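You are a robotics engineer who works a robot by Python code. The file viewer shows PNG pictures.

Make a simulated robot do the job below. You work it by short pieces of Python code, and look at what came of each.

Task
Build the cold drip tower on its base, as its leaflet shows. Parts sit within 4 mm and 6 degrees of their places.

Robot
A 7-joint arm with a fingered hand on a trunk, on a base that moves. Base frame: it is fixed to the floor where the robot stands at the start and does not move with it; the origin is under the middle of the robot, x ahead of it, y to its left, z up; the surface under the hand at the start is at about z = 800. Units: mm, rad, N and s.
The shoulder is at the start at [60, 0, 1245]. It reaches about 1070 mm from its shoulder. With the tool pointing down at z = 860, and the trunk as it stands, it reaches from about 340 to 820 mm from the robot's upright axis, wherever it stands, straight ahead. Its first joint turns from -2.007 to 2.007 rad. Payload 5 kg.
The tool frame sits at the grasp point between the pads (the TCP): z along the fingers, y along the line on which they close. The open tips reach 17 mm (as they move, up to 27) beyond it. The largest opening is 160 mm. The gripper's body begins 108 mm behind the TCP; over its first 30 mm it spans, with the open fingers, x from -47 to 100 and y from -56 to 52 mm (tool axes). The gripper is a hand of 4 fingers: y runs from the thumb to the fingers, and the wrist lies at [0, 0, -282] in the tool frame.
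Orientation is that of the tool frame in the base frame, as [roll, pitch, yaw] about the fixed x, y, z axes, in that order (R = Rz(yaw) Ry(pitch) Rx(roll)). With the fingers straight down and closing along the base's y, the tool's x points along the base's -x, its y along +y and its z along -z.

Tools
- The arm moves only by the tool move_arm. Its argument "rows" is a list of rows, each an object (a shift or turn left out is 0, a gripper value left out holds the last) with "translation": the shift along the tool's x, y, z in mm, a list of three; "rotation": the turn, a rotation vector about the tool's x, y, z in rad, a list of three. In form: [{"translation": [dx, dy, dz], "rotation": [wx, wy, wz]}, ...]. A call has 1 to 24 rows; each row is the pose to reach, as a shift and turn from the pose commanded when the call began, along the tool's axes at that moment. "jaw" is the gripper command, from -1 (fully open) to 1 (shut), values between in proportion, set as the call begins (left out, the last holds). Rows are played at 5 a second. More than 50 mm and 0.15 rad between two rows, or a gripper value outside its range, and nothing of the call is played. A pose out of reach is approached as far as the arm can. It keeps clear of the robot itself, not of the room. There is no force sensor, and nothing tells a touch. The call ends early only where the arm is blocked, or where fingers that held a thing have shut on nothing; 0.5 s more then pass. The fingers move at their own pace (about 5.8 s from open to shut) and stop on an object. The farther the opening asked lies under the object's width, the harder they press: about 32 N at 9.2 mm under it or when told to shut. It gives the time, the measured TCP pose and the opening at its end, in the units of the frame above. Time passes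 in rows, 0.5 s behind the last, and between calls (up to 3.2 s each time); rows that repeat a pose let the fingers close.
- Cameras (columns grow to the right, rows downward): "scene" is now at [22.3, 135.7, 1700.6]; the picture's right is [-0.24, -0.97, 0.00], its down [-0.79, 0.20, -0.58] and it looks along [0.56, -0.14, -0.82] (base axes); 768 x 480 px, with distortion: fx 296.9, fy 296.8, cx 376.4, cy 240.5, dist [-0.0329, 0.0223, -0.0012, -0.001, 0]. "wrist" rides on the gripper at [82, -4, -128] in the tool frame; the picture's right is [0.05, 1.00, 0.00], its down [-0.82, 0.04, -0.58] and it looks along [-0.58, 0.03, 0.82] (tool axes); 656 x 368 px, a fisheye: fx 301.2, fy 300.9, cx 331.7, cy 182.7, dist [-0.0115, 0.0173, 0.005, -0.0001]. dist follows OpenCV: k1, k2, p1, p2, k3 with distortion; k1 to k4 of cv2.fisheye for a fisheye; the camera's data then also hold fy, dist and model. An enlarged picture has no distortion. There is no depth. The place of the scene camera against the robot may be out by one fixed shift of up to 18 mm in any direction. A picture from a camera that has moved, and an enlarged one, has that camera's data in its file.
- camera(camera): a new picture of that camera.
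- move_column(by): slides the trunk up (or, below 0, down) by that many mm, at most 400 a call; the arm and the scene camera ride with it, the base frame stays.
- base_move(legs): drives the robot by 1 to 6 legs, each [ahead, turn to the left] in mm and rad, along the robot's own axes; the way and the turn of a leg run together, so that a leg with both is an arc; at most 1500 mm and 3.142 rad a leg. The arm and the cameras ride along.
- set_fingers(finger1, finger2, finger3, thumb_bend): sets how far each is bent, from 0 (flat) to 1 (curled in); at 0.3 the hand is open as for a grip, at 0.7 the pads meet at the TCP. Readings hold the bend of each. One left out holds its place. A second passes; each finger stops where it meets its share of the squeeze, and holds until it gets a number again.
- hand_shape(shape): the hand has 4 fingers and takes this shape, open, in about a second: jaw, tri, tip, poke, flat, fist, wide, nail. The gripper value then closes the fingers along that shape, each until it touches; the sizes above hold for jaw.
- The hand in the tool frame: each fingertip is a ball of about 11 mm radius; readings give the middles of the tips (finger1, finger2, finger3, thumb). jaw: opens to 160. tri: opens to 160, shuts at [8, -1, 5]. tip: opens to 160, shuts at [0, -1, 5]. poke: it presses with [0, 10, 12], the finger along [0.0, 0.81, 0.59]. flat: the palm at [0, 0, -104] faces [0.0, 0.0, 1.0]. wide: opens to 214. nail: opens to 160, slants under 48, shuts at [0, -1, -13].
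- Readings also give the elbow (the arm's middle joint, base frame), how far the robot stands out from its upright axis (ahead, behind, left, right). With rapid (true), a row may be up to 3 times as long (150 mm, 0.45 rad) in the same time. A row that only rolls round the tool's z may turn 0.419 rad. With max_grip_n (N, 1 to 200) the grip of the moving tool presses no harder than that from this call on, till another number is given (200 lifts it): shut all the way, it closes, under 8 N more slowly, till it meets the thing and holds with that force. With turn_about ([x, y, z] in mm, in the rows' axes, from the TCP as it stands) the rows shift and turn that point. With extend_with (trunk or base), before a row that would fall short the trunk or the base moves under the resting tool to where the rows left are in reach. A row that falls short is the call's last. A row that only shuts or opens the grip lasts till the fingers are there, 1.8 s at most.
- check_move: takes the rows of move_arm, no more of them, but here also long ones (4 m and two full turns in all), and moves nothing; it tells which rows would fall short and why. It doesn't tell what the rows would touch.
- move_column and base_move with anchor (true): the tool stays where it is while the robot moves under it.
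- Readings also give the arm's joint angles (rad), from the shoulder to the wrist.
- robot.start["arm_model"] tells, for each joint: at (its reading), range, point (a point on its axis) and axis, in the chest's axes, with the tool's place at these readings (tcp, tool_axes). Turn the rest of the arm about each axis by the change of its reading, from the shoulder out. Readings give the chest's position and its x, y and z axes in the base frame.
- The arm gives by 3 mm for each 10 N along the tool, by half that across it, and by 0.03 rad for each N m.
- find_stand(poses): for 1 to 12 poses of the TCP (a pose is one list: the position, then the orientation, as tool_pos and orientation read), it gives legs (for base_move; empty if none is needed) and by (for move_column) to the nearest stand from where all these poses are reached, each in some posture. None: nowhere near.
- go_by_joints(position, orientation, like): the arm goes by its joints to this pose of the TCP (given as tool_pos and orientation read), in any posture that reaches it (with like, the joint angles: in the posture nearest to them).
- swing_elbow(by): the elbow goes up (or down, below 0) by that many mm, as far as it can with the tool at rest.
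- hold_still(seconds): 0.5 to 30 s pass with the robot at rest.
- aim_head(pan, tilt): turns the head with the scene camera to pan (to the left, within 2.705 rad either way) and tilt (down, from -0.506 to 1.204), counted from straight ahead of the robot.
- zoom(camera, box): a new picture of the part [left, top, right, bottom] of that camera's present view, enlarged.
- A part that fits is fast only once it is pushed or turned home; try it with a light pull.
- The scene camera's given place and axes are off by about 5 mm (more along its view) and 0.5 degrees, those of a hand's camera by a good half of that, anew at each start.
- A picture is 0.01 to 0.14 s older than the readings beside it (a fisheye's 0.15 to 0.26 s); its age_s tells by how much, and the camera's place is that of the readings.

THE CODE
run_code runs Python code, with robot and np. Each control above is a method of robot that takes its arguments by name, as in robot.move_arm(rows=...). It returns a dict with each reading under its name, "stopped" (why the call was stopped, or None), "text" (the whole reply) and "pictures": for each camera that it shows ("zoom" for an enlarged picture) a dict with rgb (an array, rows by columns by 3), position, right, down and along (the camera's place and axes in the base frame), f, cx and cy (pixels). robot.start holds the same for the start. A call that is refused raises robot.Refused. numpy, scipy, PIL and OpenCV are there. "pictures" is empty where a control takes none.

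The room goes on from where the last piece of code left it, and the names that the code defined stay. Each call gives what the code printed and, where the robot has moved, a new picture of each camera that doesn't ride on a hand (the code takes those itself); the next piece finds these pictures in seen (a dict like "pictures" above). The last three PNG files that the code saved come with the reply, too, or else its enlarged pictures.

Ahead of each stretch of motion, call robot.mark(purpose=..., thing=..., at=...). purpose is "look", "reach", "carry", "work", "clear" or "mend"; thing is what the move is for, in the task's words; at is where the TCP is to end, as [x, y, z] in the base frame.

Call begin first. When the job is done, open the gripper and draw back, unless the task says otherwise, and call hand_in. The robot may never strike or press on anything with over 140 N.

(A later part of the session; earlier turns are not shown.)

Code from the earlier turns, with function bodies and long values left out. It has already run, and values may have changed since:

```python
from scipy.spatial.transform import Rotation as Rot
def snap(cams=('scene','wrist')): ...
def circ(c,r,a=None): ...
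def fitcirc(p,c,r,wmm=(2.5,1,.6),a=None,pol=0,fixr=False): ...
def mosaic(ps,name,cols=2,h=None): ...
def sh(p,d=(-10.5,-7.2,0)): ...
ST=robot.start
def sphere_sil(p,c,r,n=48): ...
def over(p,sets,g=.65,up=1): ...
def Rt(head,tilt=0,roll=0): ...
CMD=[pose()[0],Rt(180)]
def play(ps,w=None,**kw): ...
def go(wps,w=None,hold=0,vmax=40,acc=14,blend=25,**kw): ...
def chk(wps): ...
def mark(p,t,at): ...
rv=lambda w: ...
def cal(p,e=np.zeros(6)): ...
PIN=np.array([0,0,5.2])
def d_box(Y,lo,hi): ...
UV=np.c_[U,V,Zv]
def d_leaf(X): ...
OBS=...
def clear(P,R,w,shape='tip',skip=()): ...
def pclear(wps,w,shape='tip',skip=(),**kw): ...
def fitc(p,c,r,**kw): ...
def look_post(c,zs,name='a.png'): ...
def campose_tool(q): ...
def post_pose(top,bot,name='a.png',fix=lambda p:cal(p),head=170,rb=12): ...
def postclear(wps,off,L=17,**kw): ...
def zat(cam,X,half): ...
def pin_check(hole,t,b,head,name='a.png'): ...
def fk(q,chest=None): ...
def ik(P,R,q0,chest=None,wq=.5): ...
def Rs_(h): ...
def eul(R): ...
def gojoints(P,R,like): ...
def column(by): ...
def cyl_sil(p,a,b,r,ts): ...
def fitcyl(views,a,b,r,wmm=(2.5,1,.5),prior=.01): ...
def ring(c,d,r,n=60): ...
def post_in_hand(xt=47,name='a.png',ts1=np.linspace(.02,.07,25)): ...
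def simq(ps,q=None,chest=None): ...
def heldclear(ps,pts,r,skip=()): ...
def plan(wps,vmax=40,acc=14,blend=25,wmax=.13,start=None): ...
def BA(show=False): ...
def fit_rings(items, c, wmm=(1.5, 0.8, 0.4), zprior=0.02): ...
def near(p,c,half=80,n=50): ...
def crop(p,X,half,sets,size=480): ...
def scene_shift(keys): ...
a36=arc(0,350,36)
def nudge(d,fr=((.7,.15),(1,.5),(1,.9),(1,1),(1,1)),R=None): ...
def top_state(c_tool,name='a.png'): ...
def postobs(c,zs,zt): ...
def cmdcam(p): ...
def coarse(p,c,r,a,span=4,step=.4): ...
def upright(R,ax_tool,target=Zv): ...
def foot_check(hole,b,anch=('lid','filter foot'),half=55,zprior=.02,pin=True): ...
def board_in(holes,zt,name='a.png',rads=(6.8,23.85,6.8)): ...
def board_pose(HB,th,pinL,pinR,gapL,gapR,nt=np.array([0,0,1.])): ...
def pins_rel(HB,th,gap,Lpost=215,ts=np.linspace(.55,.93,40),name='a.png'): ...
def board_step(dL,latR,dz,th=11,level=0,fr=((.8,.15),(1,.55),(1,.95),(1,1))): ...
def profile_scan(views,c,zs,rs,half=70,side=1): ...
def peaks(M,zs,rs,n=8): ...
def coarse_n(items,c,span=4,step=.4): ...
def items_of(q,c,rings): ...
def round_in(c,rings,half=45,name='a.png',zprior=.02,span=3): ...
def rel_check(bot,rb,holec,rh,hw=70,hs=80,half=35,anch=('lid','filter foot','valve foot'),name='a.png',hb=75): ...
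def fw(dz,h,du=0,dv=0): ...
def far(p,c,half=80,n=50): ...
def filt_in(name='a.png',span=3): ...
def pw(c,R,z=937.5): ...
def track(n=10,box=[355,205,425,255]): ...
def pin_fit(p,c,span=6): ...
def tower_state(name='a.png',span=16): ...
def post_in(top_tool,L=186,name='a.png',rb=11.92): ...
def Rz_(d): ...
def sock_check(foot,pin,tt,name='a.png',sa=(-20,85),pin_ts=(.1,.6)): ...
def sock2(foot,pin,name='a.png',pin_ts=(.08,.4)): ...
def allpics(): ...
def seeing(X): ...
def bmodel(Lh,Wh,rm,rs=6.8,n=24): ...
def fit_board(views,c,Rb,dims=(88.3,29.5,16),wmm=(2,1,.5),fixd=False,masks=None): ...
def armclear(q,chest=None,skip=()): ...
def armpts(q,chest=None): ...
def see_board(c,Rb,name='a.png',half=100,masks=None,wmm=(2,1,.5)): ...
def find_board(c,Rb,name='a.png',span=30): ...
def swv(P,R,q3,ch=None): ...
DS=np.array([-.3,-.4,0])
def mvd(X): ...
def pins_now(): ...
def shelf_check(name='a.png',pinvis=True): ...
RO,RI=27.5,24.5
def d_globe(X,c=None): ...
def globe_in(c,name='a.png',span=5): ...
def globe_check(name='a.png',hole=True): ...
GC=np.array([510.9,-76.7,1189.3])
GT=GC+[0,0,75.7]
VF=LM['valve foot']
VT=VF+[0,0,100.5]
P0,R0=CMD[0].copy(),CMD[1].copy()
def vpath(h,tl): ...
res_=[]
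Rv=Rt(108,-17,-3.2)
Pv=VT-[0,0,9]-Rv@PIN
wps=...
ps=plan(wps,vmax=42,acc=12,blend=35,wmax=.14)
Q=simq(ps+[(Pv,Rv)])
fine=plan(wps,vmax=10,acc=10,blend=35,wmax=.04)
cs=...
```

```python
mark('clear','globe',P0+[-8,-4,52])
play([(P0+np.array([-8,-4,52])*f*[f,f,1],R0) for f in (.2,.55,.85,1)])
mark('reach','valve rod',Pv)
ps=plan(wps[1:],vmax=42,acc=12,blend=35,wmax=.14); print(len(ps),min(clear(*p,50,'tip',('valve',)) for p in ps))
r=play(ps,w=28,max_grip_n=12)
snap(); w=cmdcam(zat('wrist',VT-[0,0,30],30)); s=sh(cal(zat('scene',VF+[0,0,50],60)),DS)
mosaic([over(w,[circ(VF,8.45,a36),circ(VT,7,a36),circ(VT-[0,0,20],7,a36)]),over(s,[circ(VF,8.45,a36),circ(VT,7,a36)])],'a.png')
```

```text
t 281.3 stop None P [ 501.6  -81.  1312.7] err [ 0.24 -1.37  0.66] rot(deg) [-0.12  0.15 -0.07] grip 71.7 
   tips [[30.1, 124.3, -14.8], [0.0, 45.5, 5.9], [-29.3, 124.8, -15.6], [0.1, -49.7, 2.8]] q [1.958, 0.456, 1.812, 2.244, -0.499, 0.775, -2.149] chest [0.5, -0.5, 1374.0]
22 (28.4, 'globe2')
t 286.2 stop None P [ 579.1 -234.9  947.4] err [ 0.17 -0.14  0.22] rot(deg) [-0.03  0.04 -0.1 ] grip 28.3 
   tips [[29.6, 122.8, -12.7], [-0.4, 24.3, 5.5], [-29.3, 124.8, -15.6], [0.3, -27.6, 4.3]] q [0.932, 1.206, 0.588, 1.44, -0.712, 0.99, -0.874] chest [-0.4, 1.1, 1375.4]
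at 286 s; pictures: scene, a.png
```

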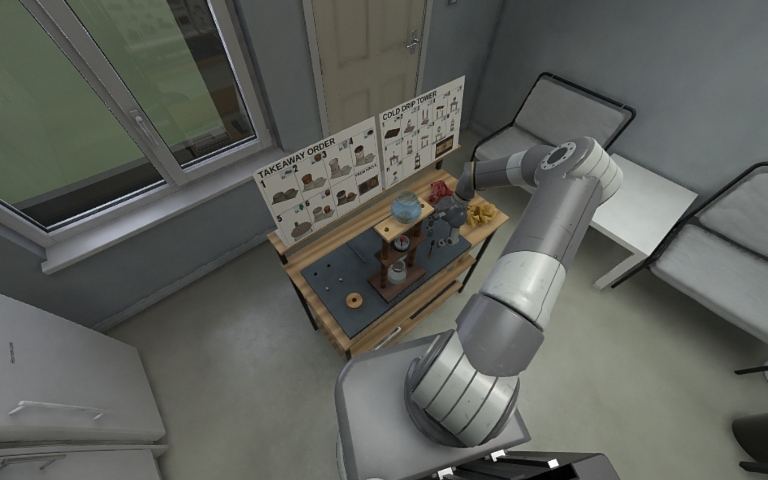

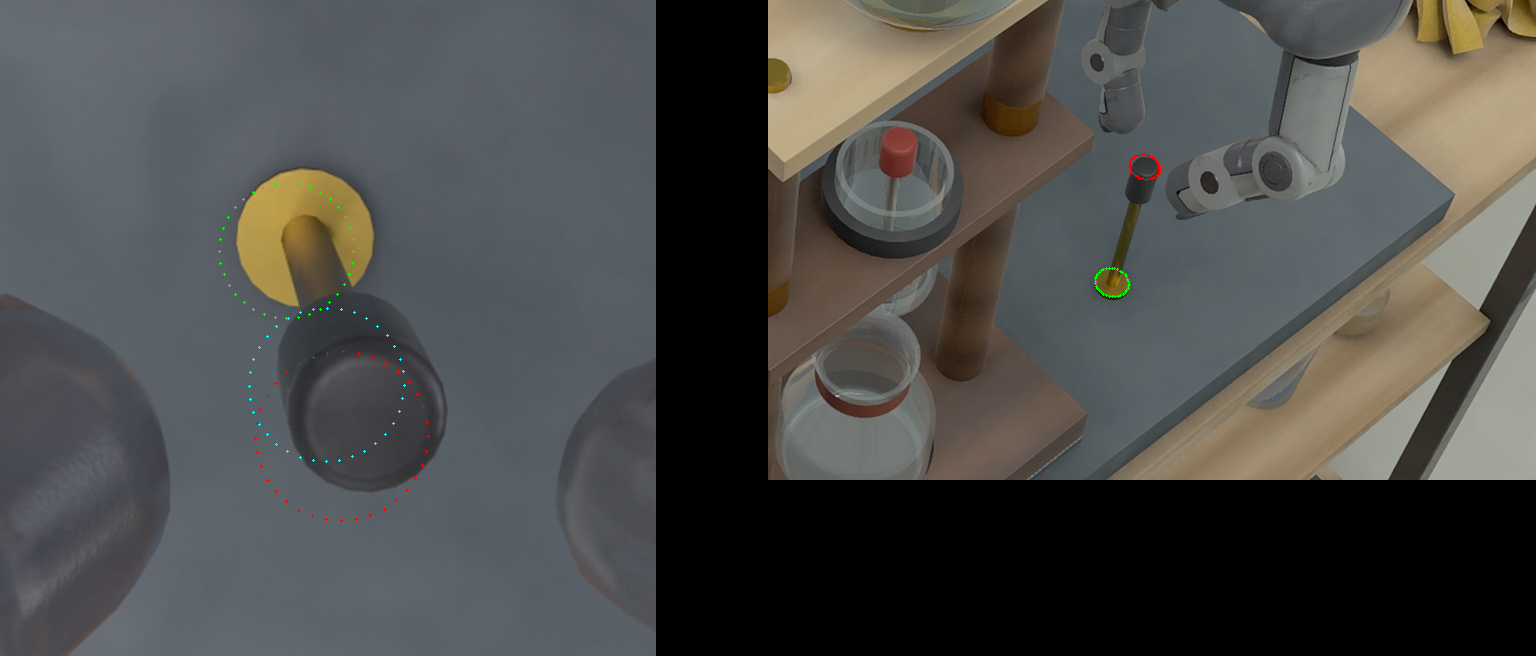

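```python
RK=6.4; LV=100.3
def valve_in(top,name='a.png',span=4,foot=None):
    snap(); P,R=CMD; top=np.array(top,float); foot=top-[0,0,LV] if foot is None else foot; p=cmdcam(zat('wrist',top-[0,0,30],22))
    a=near(p,foot,125); f=fitcirc(p,coarse(p,foot,8.6,a,span,.25),8.6,a=a,wmm=(.7,.35))
    c=top-[0,0,1.2]; a2=far(p,c,85); k=fitcirc(p,coarse(p,c,RK,a2,span,.2),RK,a=a2,wmm=(.5,.25))
    c=top-[0,0,19]; a3=near(p,c,80); k2=fitcirc(p,coarse(p,np.r_[k['c'][:2],c[2]],RK,a3,1.2,.15),RK,a=a3,wmm=(.4,.25),fixr=True)
    t=k['c']+[0,0,1.2]; print('knob r %.2f disc r %.2f'%(k['r'],f['r']),'pinch off',t-P-R@PIN,'knob top-bottom',(k['c']-k2['c'])[:2],'top-foot',t-f['c'],'tool',(t-P)@R,(f['c']-P)@R)
    mosaic([over(p,[circ(f['c'],f['r'],a),circ(k['c'],k['r'],a2),circ(k2['c'],RK,a3)])],name); return (t-P)@R,(f['c']-P)@R
vt,vb=valve_in(VT,'b.png'); d=CMD[1]@(vt-PIN); assert np.hypot(*d[:2])<4.5
nudge([d[0],d[1],-26],fr=((.6,.12),(1,.4),(1,.7),(1,.92),(1,.99),(1,1)))
vt,vb=valve_in(VT+[d[0],d[1],0],span=2.5)
s=sh(cal(zat('scene',VT,30)),DS); over(s,[sphere_sil(s,CMD[0]+CMD[1]@np.array(ST['fingertips'][1]),11),circ(VT,RK,a36),circ(VT-[0,0,19],RK,a36)]).save('c.png')
```

```text
knob r 6.47 disc r 8.58 pinch off [  1.4    2.27 -17.  ] knob top-bottom [ 0.43 -0.51] top-foot [ -0.08  -0.08 100.3 ] tool [-3.35  1.08 22.04] [-32.58  -4.41 117.83]
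t 287.6 stop None P [ 580.9 -233.   921.1] err [ 0.57 -0.51 -0.08] rot(deg) [-0.03  0.04  0.01] grip 28.3 
   tips [[29.6, 122.8, -12.7], [-0.4, 24.3, 5.5], [-29.3, 124.8, -15.6], [0.3, -27.6, 4.3]] q [0.913, 1.257, 0.572, 1.408, -0.712, 0.963, -0.871] chest [-0.5, 1.1, 1375.4]
knob r 6.48 disc r 8.57 pinch off [-0.88 -0.43  9.  ] knob top-bottom [ 0.43 -0.64] top-foot [ -0.14  -0.11 100.3 ] tool [ 2.51 -0.47 -3.49] [-26.71  -5.9   92.31]
at 288 s; pictures: scene, b.png, a.png, c.png
```

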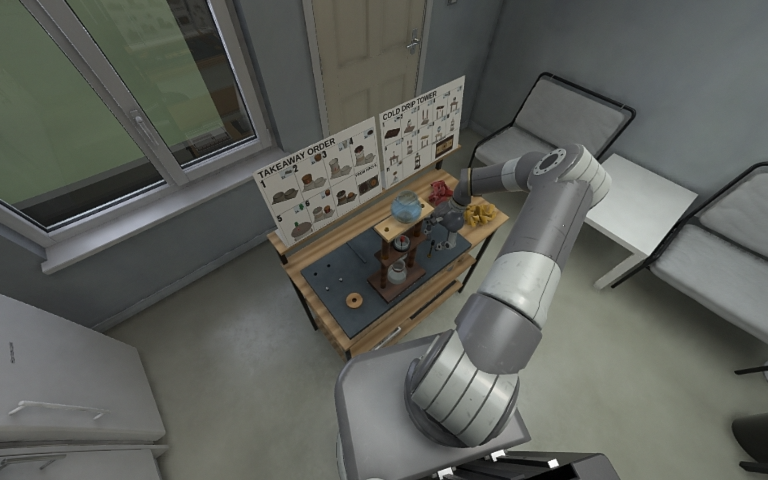

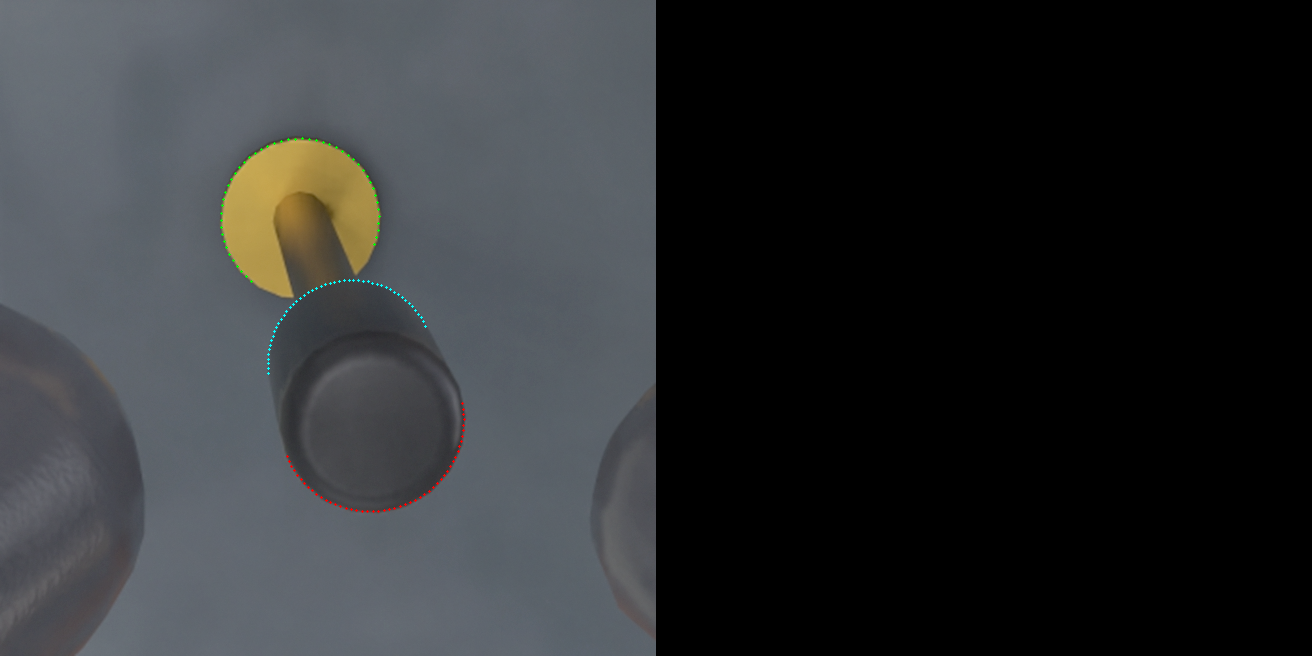

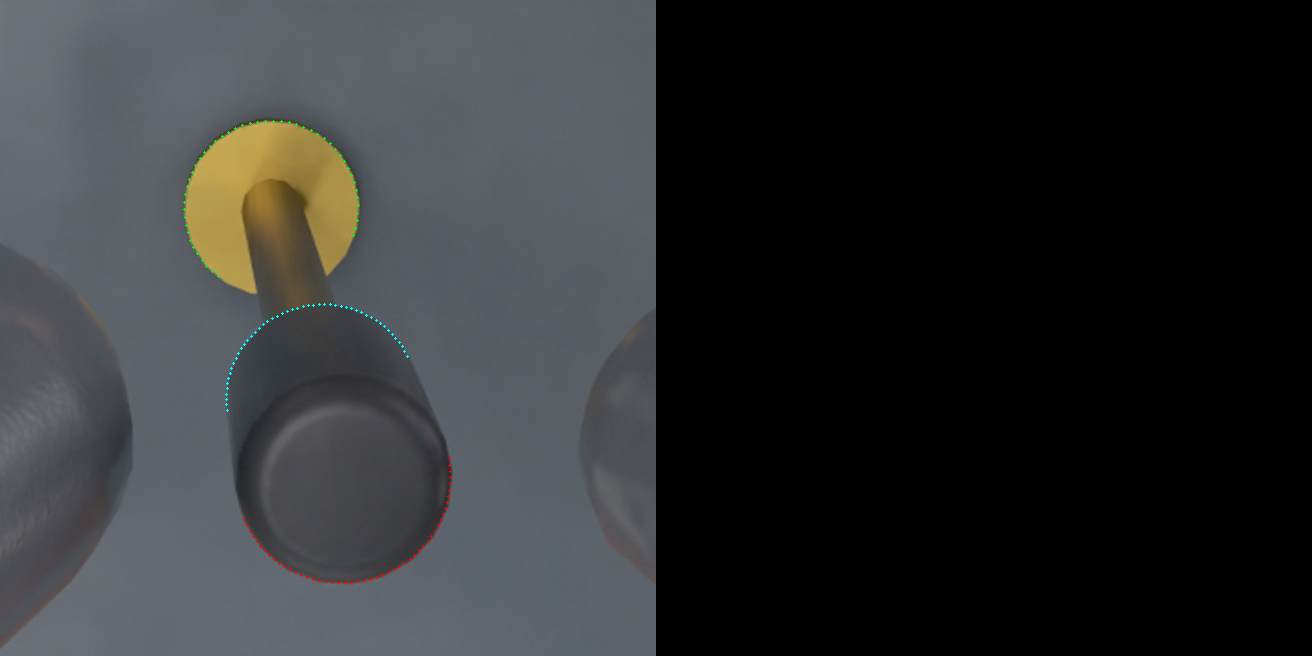

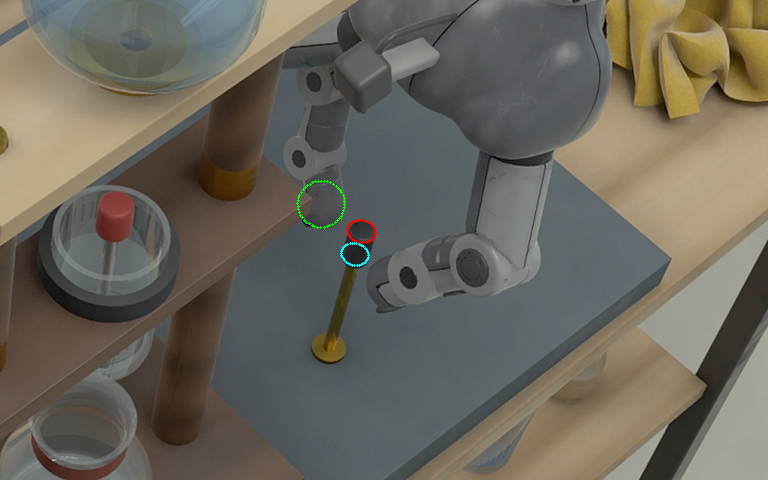

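```python
play([(CMD[0]+[-.65,-.35,-.3],Rv)]*6,w=3,max_grip_n=12)
vt,vb=valve_in(VT+[d[0]-.8,d[1]-.4,0],'b.png',span=2.5)
assert 6<ST['grip_width']<14 and abs(vt[0]-2.7)<1.5
OBS.pop('valve',None)
mark('carry','valve rod',GC+[0,0,98])
P0=CMD[0].copy()
r=play([(P0+UV@[0,a,b],Rv) for a,b in ((0,4),(0,11),(0,20),(-2,30),(-7,40),(-12,47),(-14.9,49.9),(-15,50))])
vt,vb=valve_in(CMD[0]+Rv@vt,'b.png',span=3)
ft=CMD[0]+Rv@vb; s=sh(cal(zat('scene',ft,25)),DS); hc=np.r_[VF[:2]+d[:2],823]; w=cmdcam(zat('wrist',hc,18)); f=fitcirc(w,coarse(w,hc,5.5,a36,3,.3),5.5,wmm=(1.5,.7,.35)); print('foam hole r',f['r'])
mosaic([crop(s,ft,22,[circ(ft,8.6,a36),circ(ft-[0,0,14],4.5,a36)],640),over(w,[circ(f['c'],f['r'],a36)])],'a.png')
```

```text
t 290.1 stop None P [ 579.6 -232.6  921.9] err [-0.08  0.24  1.02] rot(deg) [-0.03  0.04  0.01] grip 9.7 
   tips [[30.0, 100.2, 3.2], [-0.4, 13.8, 6.4], [-30.1, 102.2, 1.4], [0.2, -16.5, 4.2]] q [0.915, 1.255, 0.572, 1.412, -0.712, 0.96, -0.869] chest [-0.5, 1.1, 1375.4]
knob r 6.52 disc r 8.62 pinch off [ 0.46 -1.14  9.3 ] knob top-bottom [ 0.37 -0.9 ] top-foot [ -0.59  -0.77 100.3 ] tool [ 1.54  0.6  -4.03] [-27.22  -4.21  91.94]
t 292.3 stop None P [ 586.5 -246.5  972.8] err [ 0.42 -0.09  1.92] rot(deg) [-0.03  0.04  0.01] grip 9.7 
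   tips [[29.7, 93.5, 4.4], [-0.4, 13.8, 6.4], [-30.1, 102.2, 1.4], [0.2, -16.5, 4.2]] q [0.942, 1.18, 0.607, 1.415, -0.719, 1.054, -0.908] chest [-0.1, 1.0, 1375.3]
knob r 6.50 disc r 8.62 pinch off [ 0.46 -1.15  9.3 ] knob top-bottom [ 0.38 -0.9 ] top-foot [ -0.58  -0.77 100.3 ] tool [ 1.53  0.61 -4.04] [-27.23  -4.2   91.94]
foam hole r 5.040239392601209
at 292 s; pictures: scene, b.png, a.png
```

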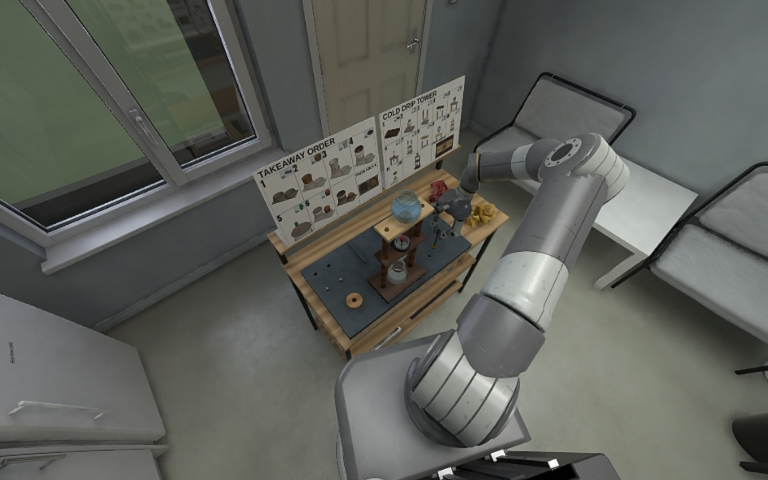

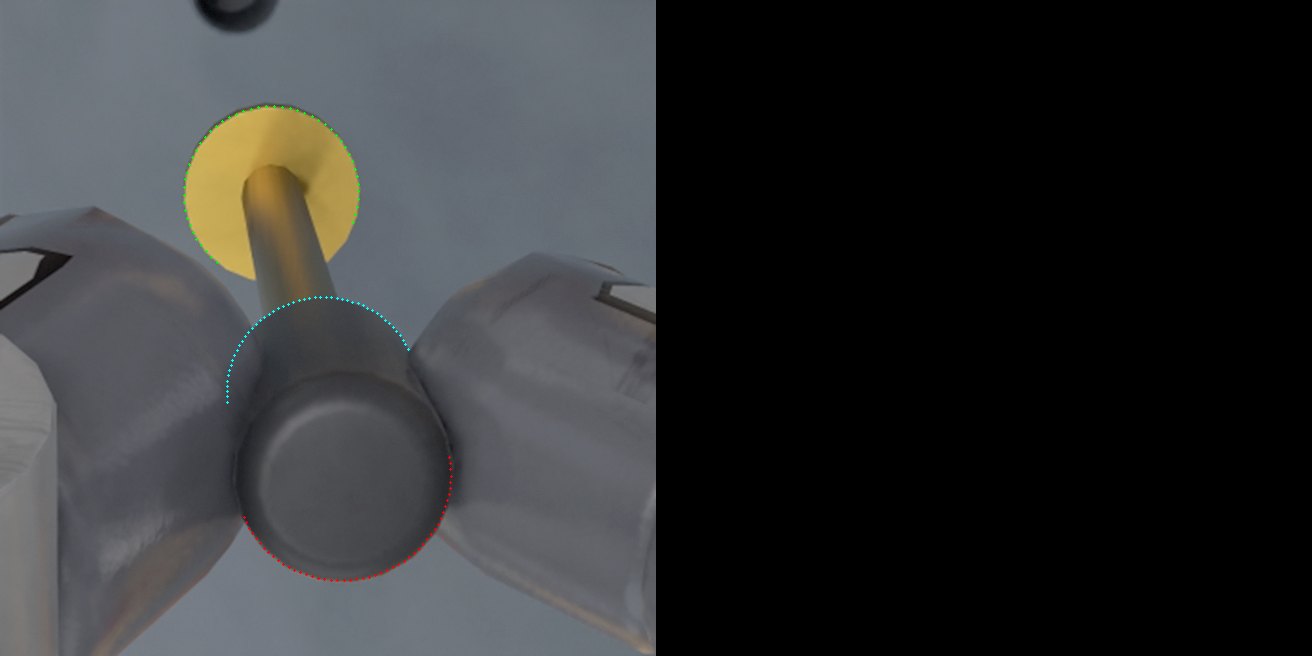

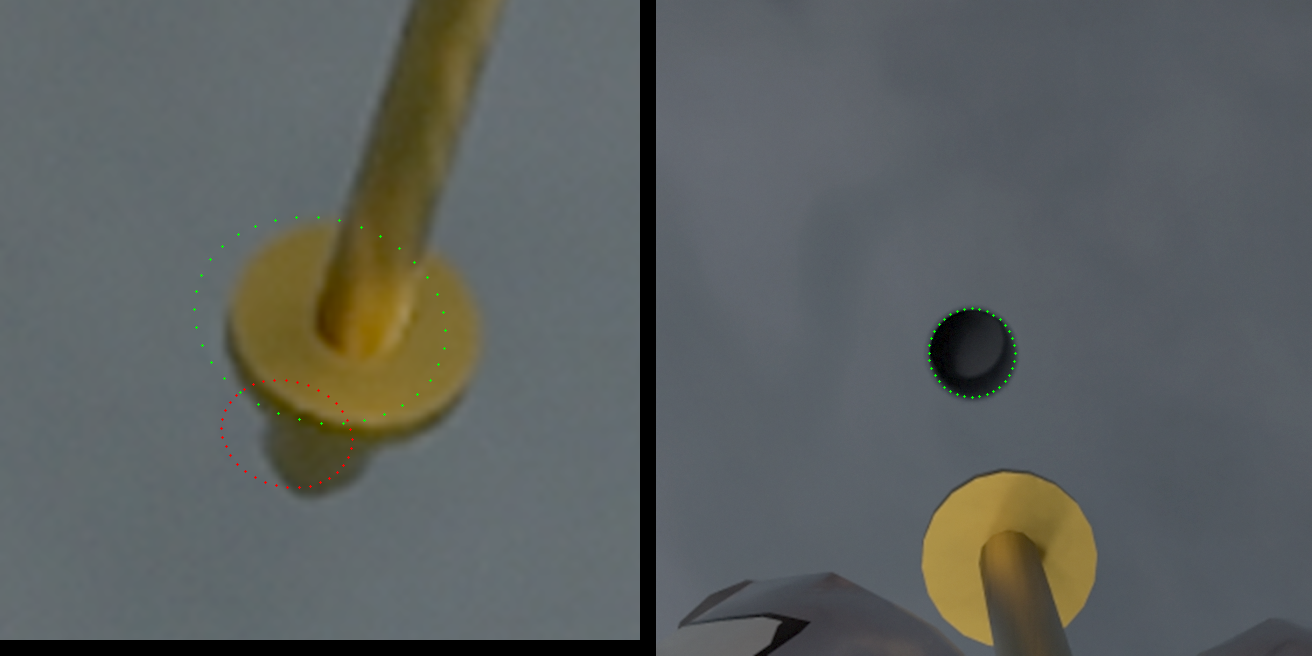

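```python
P0,R0=CMD[0].copy(),CMD[1].copy(); R2=upright(Rz_(-3)@R0,vt-vb)
Pe=GC+[.8,1.8,30]-R2@vb
wps=[(P0+UV@[0,-18,110],R0),(P0+UV@[0,-18,330],R0),(Pe+UV@[0,-40,100],R2),(Pe+[0,0,92],R2),(Pe+[0,0,50],R2),(Pe,R2)]
ps=plan(wps,vmax=36,acc=6,blend=22); Q=simq(ps); ax=(vb-vt)/LV; fine=plan(wps,vmax=6,acc=6,blend=22)
OBS['gwall']=lambda X:np.hypot(np.hypot(X[:,0]-GT[0],X[:,1]-GT[1])-26,np.maximum(0,X[:,2]-GT[2]))-1.5
cs=(heldclear(fine,np.array([vb+ax*k for k in (0,8,16)]),8.6,('foam','globe2','shelf2')),min(clear(*p,10,'tip',('gwall',)) for p in fine),min(armclear(q_[:7]) for q_ in Q)); OBS.pop('gwall'); print(len(ps),cs,Q[-1].round(2),Q[:,7].max()); chk(wps)
print(np.round([p[0]-Pe for p in ps[-11:]]))
```

```text
26 ((13.9, 'gwall'), (34.0, 'globe2'), (134.3, 'shelf2')) [ 1.07  0.32  0.87  1.86 -0.35  1.37 -0.89  0.  ] 0.0035800545742195183
every row is in reach
fingertips at the last pose, as now bent (base frame): [[594.0, -22.0, 1324.0], [525.0, -70.0, 1310.0], [618.0, -76.0, 1310.0], [495.0, -79.0, 1311.0]]
[[ 43. -95.  55.]
 [ 31. -69.  75.]
 [ 20. -43.  94.]
 [  7. -14.  95.]
 [  0.  -0.  75.]
 [ -0.   0.  48.]
 [ -0.   0.  28.]
 [ -0.   0.  13.]
 [ -0.   0.   3.]
 [ -0.   0.   0.]
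 [  0.   0.   0.]]
at 292 s; pictures: scene
```

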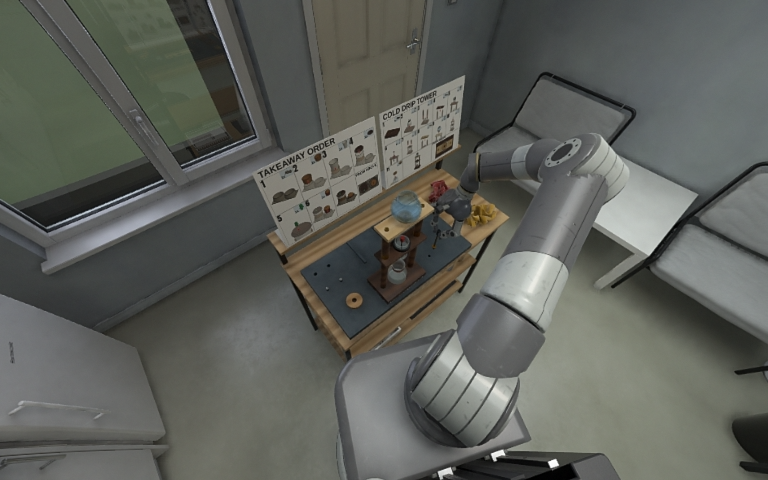

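```python
wps=[(P0+UV@[0,-18,110],R0),(P0+UV@[0,-18,335],R0),(Pe+UV@[0,-45,100],R2),(Pe+[0,0,85],R2)]
ps=plan(wps,vmax=36,acc=6,blend=40); print(len(ps))
r=play(ps)
def valve_check(name='a.png',rim=False):
    global vt,vb
    vt,vb=valve_in(CMD[0]+CMD[1]@vt,'x.png',span=2.5,foot=CMD[0]+CMD[1]@vb); P,R=CMD; ft=P+R@vb
    w=cmdcam(zat('wrist',GC,34 if not rim else 55)); s=sh(cal(zat('scene',GC+[0,0,15],32)),DS)
    a=near(w,GC,115); its=[(w,0,17.93,a),(w,0,22.9,a)]; h,_=fit_rings(its,coarse_n(its,GC,4,.25),wmm=(.6,.3),zprior=30)
    its=[(s,0,17.93,a36),(s,0,22.9,far(s,GC,110))]; hs,_=fit_rings(its,coarse_n(its,GC,3,.25),wmm=(.6,.3),zprior=30)
    print('wrist hole',h-GC,'disc - hole',ft-h,'| scene hole',hs-GC); sets=[circ(hs,17.9,a36)]
    if not rim:
        its=[(s,0,8.6,far(s,ft,110)),(s,-2,8.6,near(s,ft,70))]; fs,_=fit_rings(its,coarse_n(its,ft-(h-GC),3,.25),wmm=(.6,.3),zprior=30); d=GC-s['position']; e=d[:2]/np.linalg.norm(d[:2])
        print('scene disc - hole',fs-hs,'lat %.2f rad %.2f'%((fs-hs)[:2]@[-e[1],e[0]],(fs-hs)[:2]@e)); sets.append(circ(fs,8.6,a36))
    mosaic([crop(w,GC,30 if not rim else 50,[circ(h,17.9,a36),circ(ft,8.6,a36),circ(h,5.8,a36)],640),crop(s,GC+[0,0,12],30,sets,640)],name); return ft-h
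x=valve_check('b.png',rim=True)
assert np.hypot(*x[:2])<5
go([(CMD[0]+[-x[0],-x[1],-30],R2),(CMD[0]+[-x[0],-x[1],-91],R2)],vmax=22,acc=5)
x=valve_check()
```

```text
23
t 297.5 stop None P [ 511.6  -74.7 1401.9] err [0.2  0.6  1.63] rot(deg) [ 0.14 -0.05  0.19] grip 8.5 
   tips [[29.7, 93.5, 4.4], [-0.4, 13.8, 6.4], [-30.1, 102.2, 1.4], [0.2, -16.5, 4.2]] q [1.1, 0.232, 0.894, 1.719, -0.387, 1.637, -0.998] chest [-0.1, 1.1, 1375.5]
knob r 6.50 disc r 8.57 pinch off [ 0.95 -0.8   9.31] knob top-bottom [ 0.94 -0.65] top-foot [  2.83   0.65 100.3 ] tool [ 1.68  1.16 -3.96] [-26.94  -6.54  91.9 ]
wrist hole [0.98 1.67 0.  ] disc - hole [ -2.51  -0.22 115.  ] | scene hole [0.28 0.03 0.  ]
t 299.6 stop None P [ 514.2  -73.8 1310. ] err [0.3  1.28 0.73] rot(deg) [ 0.25 -0.01  0.19] grip 8.5 
   tips [[29.7, 93.5, 4.4], [-0.4, 13.8, 6.4], [-30.1, 102.2, 1.4], [0.2, -16.5, 4.2]] q [1.066, 0.339, 0.876, 1.862, -0.356, 1.361, -0.874] chest [0.0, 0.9, 1375.5]
knob r 6.56 disc r 8.58 pinch off [ 0.95 -0.7   9.31] knob top-bottom [ 0.94 -0.55] top-foot [  2.78   0.84 100.3 ] tool [ 1.78  1.18 -3.93] [-27.03  -6.52  91.88]
wrist hole [ 1.61  1.76 -0.  ] disc - hole [-0.58 -0.17 24.  ] | scene hole [ 0.41 -0.07  0.  ]
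scene disc - hole [-0.06 -0.44 24.  ] lat -0.43 rad 0.11
at 300 s; pictures: scene, b.png, x.png, a.png
```

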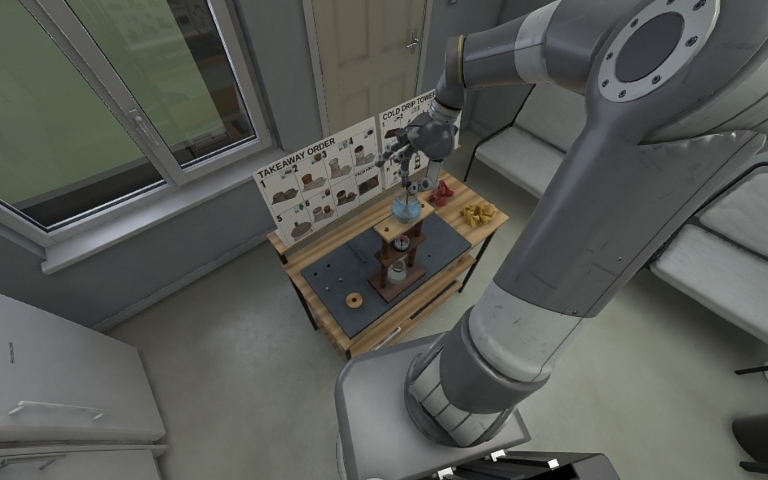

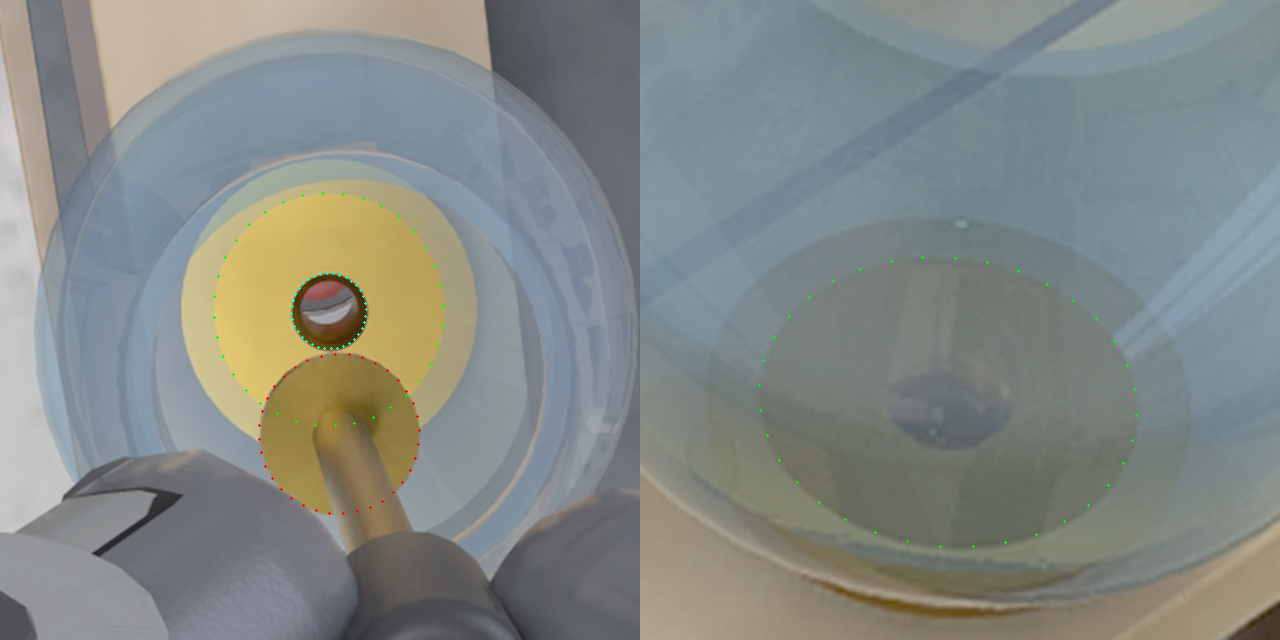

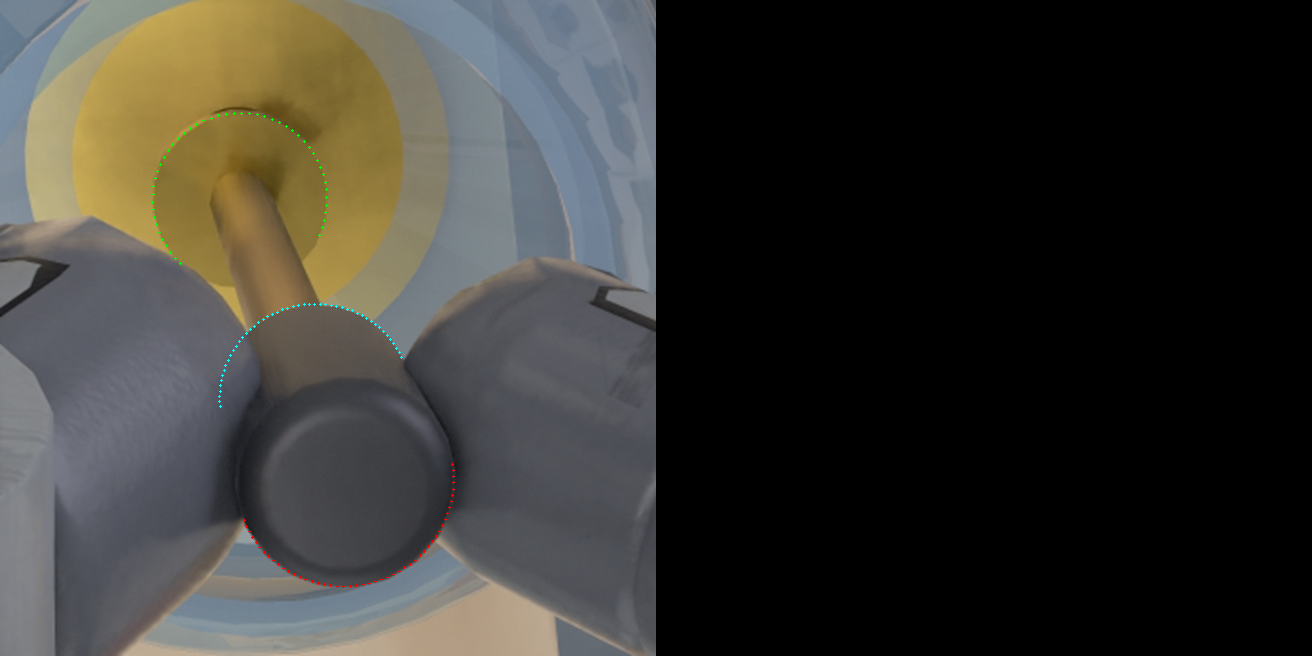

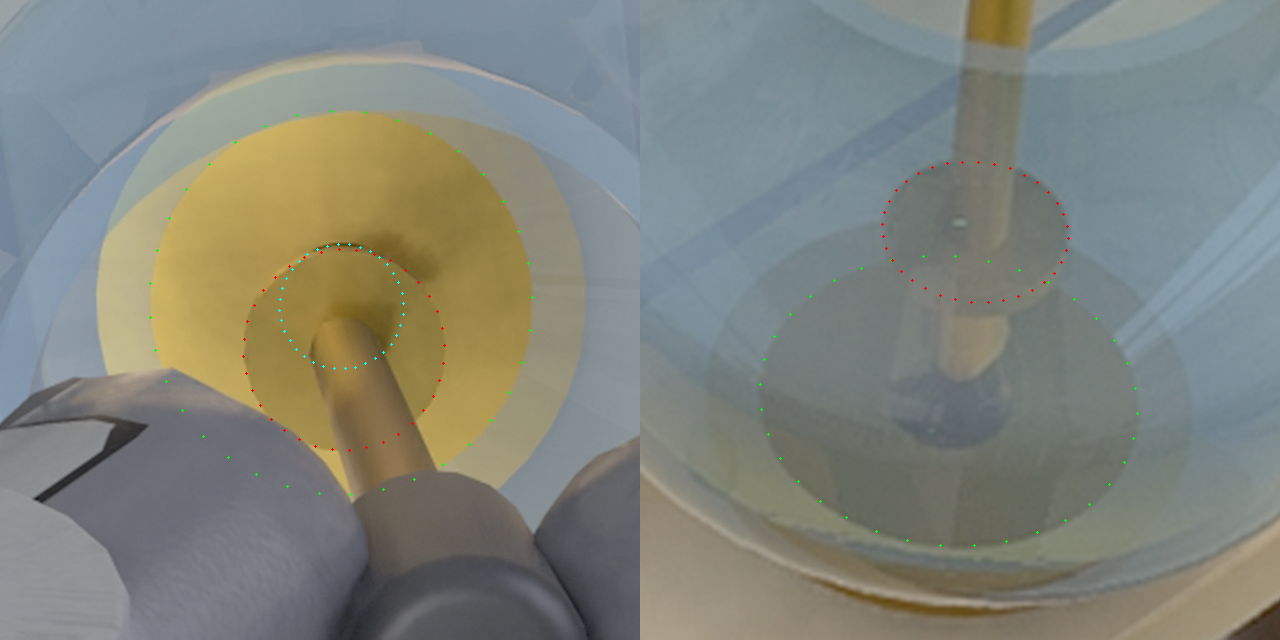

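```python
P,R=CMD; R3=upright(R,vt-vb); ft=P+R@vb; rvv=Rot.from_matrix(R3@R.T).as_rotvec(); ps=[]
for a,b in ((.6,.08),(1,.3),(1,.65),(1,.92),(1,1),(1,1)):
    Rn=rv(rvv*a)@R; ps.append((ft+np.array([.4*a,.3*a,-9*b])-Rn@vb,Rn))
play(ps); vt0,vb0=vt.copy(),vb.copy()
x=valve_check()
```

```text
t 300.9 stop None P [ 511.5  -75.4 1301.3] err [-0.15  0.18  1.01] rot(deg) [0.22 0.22 0.16] grip 8.5 
   tips [[29.7, 93.5, 4.4], [-0.4, 13.8, 6.4], [-30.1, 102.2, 1.4], [0.2, -16.5, 4.2]] q [1.087, 0.33, 0.88, 1.897, -0.318, 1.304, -0.888] chest [-0.2, 1.1, 1375.5]
knob r 6.54 disc r 8.59 pinch off [ 0.78 -0.78  9.32] knob top-bottom [ 0.52 -0.7 ] top-foot [  0.26  -0.2  100.35] tool [ 1.75  1.26 -3.94] [-26.81  -6.64  91.94]
wrist hole [0.93 2.12 0.  ] disc - hole [ 0.32 -0.04 15.  ] | scene hole [ 0.25 -0.03  0.  ]
scene disc - hole [ 1.19 -0.52 15.  ] lat -0.00 rad 1.30
at 301 s; pictures: scene, x.png, a.png
```

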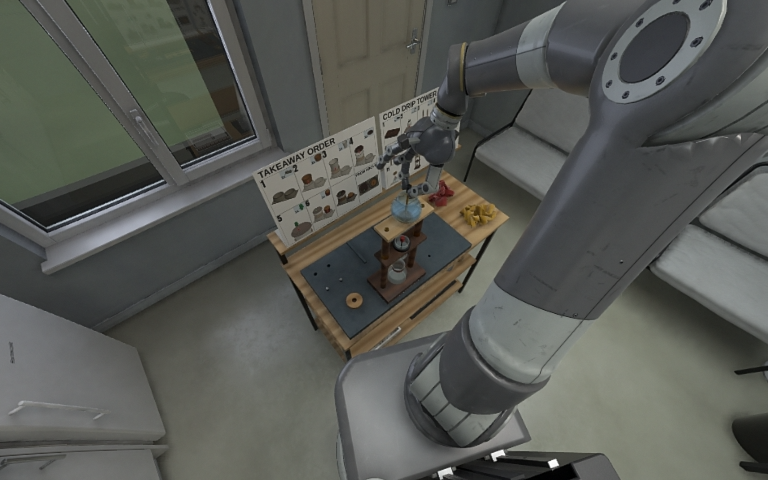

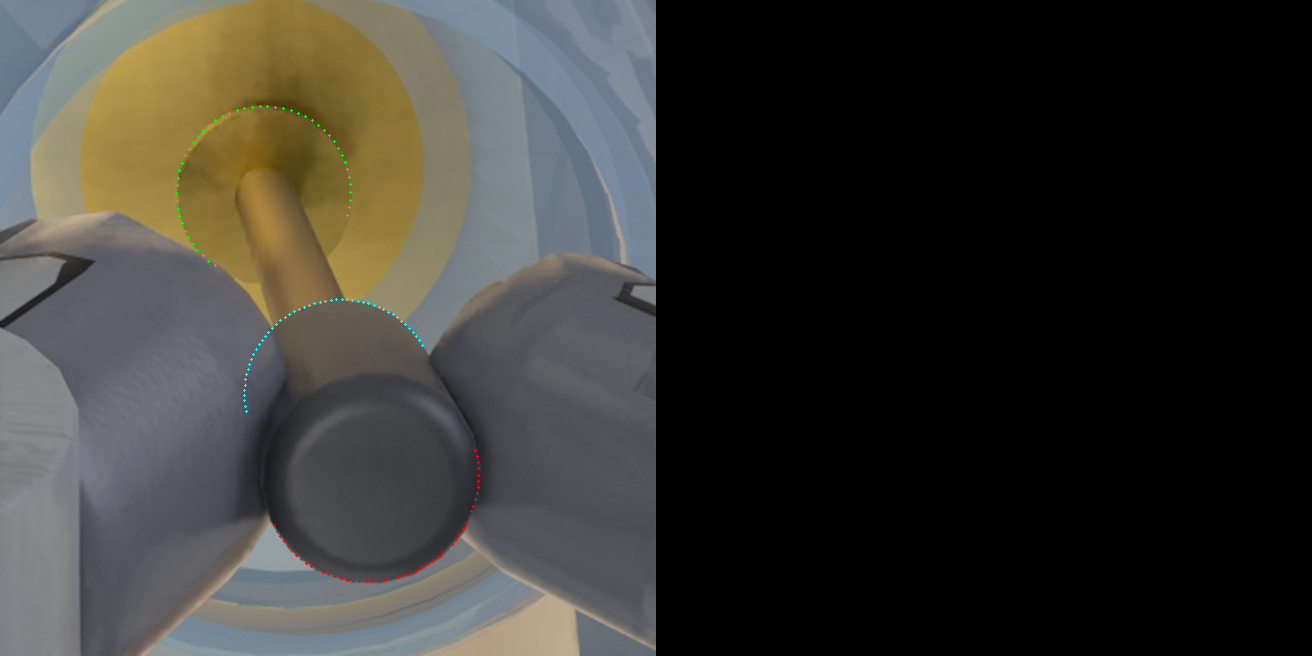

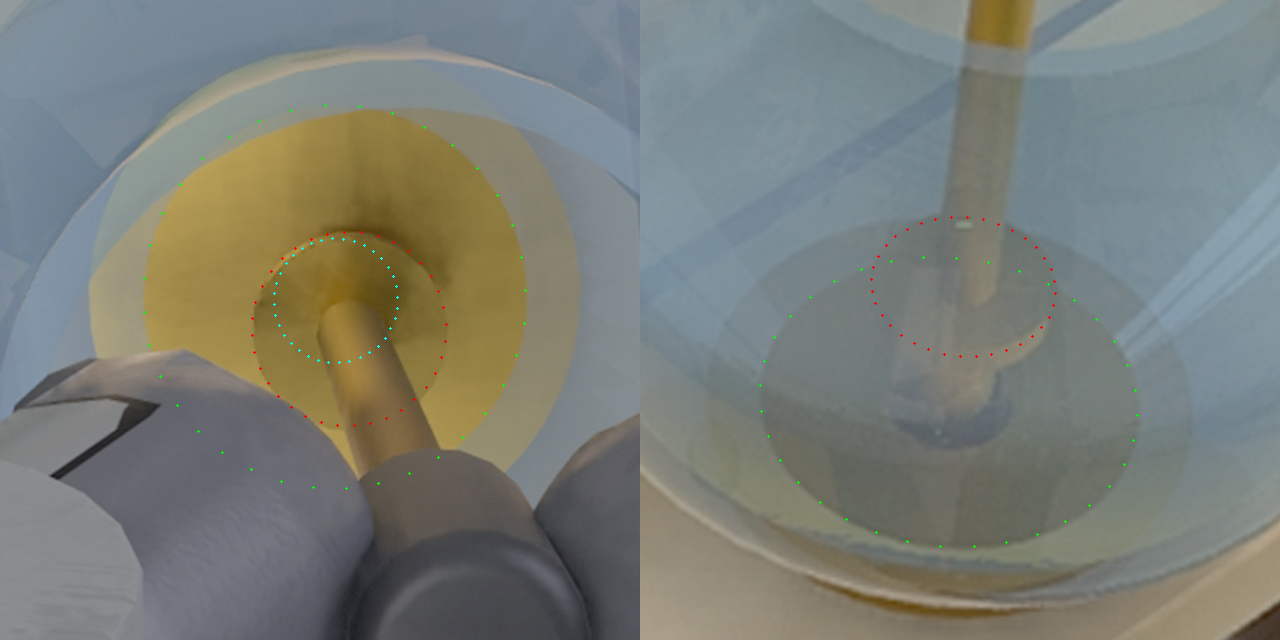

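```python
vt0,vb0=vt.copy(),vb.copy()
nudge([-.2,0,-13.8],fr=((1,.25),(1,.6),(1,.85),(1,.97),(1,1),(1,1)))
x=valve_check(); print(vt-vt0,vb-vb0)
```

```text
t 302.2 stop None P [ 511.9  -76.6 1287.8] err [ 0.45 -1.02  1.31] rot(deg) [0.22 0.22 0.16] grip 8.5 
   tips [[29.7, 93.5, 4.4], [-0.4, 13.8, 6.4], [-30.1, 102.2, 1.4], [0.2, -16.5, 4.2]] q [1.079, 0.347, 0.869, 1.915, -0.316, 1.265, -0.874] chest [-0.1, 0.9, 1375.5]
knob r 6.50 disc r 8.58 pinch off [ 0.8  -0.84  9.32] knob top-bottom [ 0.55 -0.76] top-foot [  0.16  -0.02 100.35] tool [ 1.69  1.27 -3.95] [-27.06  -6.58  91.87]
wrist hole [1.47 2.06 0.  ] disc - hole [-0.3  -0.22  1.2 ] | scene hole [ 0.29 -0.09  0.  ]
scene disc - hole [ 1.11 -2.96  1.2 ] lat -2.28 rad 2.20
[-0.06  0.   -0.02] [-0.25  0.06 -0.07]
at 302 s; pictures: scene, x.png, a.png
```

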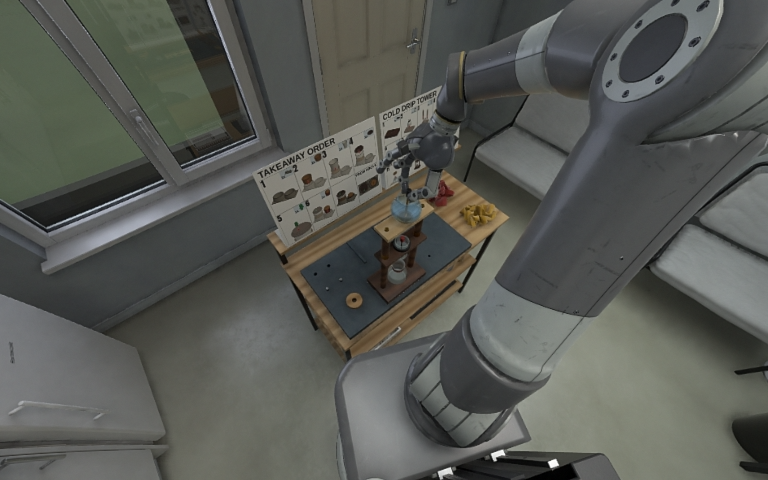

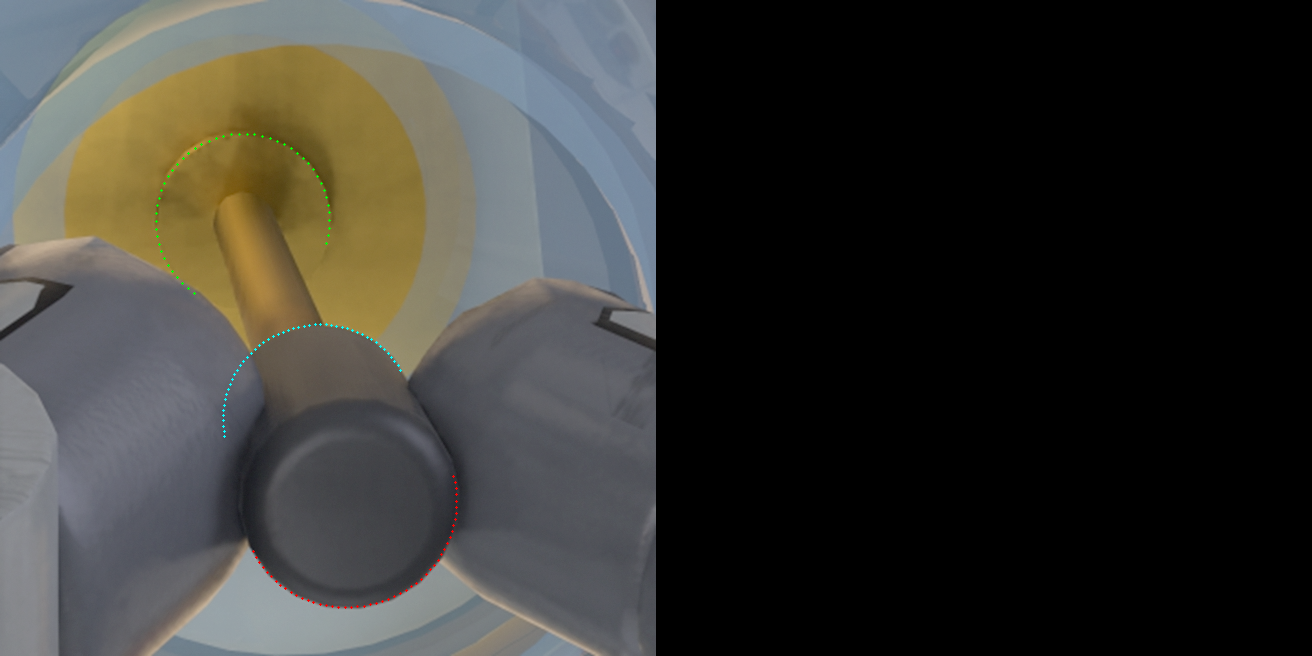

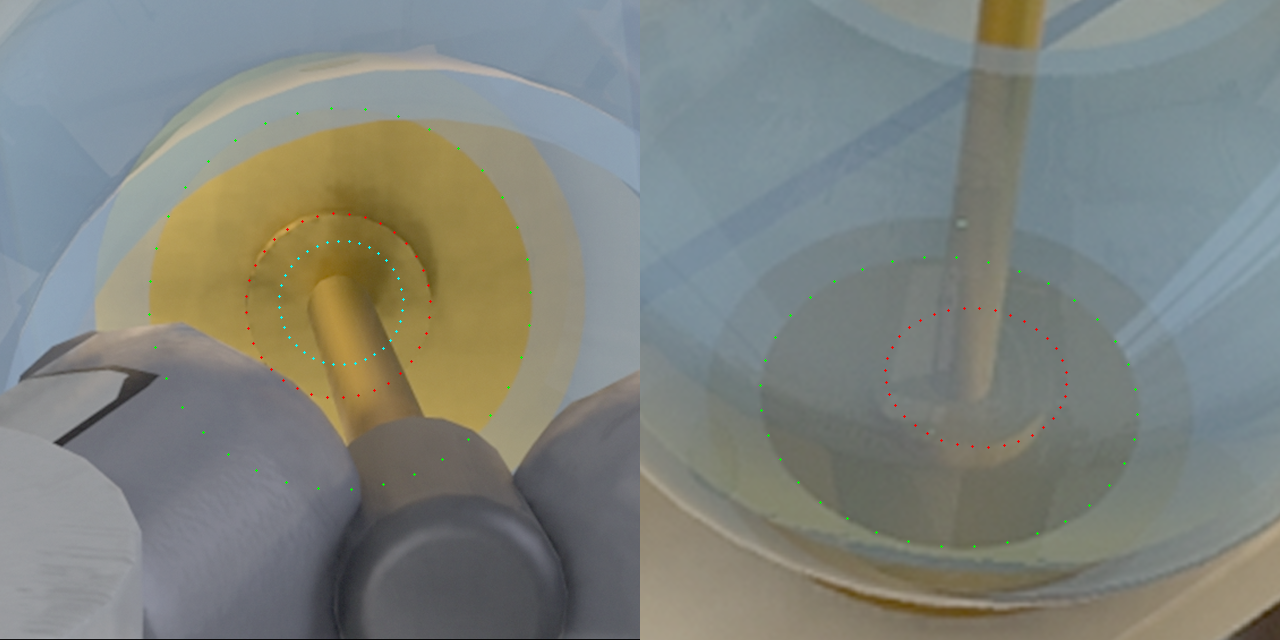

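```python
def rod_scene(name='c.png'):
    s=sh(cal(zat('scene',GC+[0,0,45],45)),DS); a,b,e=fitcyl([(s,np.linspace(.08,.72,40))],GC,GC+[0,0,100],2.9,wmm=(2,.8,.4),prior=.01)
    d=GC-s['position']; e_=d[:2]/np.linalg.norm(d[:2]); la=np.array([-e_[1],e_[0],0]); n=np.cross(a-s['position'],b-s['position']); n/=np.linalg.norm(n)
    its=[(s,0,17.93,a36)]; hs,_=fit_rings(its,coarse_n(its,GC,2,.25),wmm=(.6,.3),zprior=30); a_=near(s,GT,100); its=[(s,0,RO,a_),(s,0,RI,a_)]; rs_,_=fit_rings(its,coarse_n(its,GT,2,.25),wmm=(.6,.3),zprior=30)
    print('rod lateral at floor %.2f at rim %.2f'%(-((hs-s['position'])@n)/(la@n),-((rs_-s['position'])@n)/(la@n)),'floor',hs-GC,'rim',rs_-GT)
    crop(s,GC+[0,0,45],48,[cyl_sil(s,a,b,2.9,np.linspace(.08,.72,12)).reshape(-1,3),circ(rs_,RO,a36)],800).save(name)
rod_scene()
nudge([.45,.7,-.9],fr=((.9,.1),(1,.6),(1,1),(1,1)))
x=valve_check(); print(vt-vt0,vb-vb0); rod_scene()
```

```text
rod lateral at floor -0.61 at rim -0.60 floor [ 0.13 -0.07  0.  ] rim [ 0.41 -0.61  0.  ]
t 303.7 stop None P [ 511.7  -75.5 1287. ] err [-0.2  -0.62  1.41] rot(deg) [0.14 0.08 0.13] grip 8.5 
   tips [[29.7, 93.5, 4.4], [-0.4, 13.8, 6.4], [-30.1, 102.2, 1.4], [0.2, -16.5, 4.2]] q [1.075, 0.351, 0.869, 1.916, -0.316, 1.26, -0.871] chest [-0.4, 1.1, 1375.5]
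knob r 6.51 disc r 8.59 pinch off [ 0.83 -0.85  9.32] knob top-bottom [ 0.54 -0.72] top-foot [ -0.05   0.26 100.35] tool [ 1.67  1.3  -3.96] [-27.4   -6.43  91.78]
wrist hole [1.35 2.53 0.  ] disc - hole [ 0.51 -0.28  0.3 ] | scene hole [0.32 0.06 0.  ]
scene disc - hole [ 0.89 -2.97  0.3 ] lat -2.36 rad 2.00
[-0.08  0.03 -0.02] [-0.59  0.21 -0.16]
rod lateral at floor 0.19 at rim 0.37 floor [0.14 0.08 0.  ] rim [ 0.44 -0.4   0.  ]
at 304 s; pictures: scene, x.png, a.png, c.png
```

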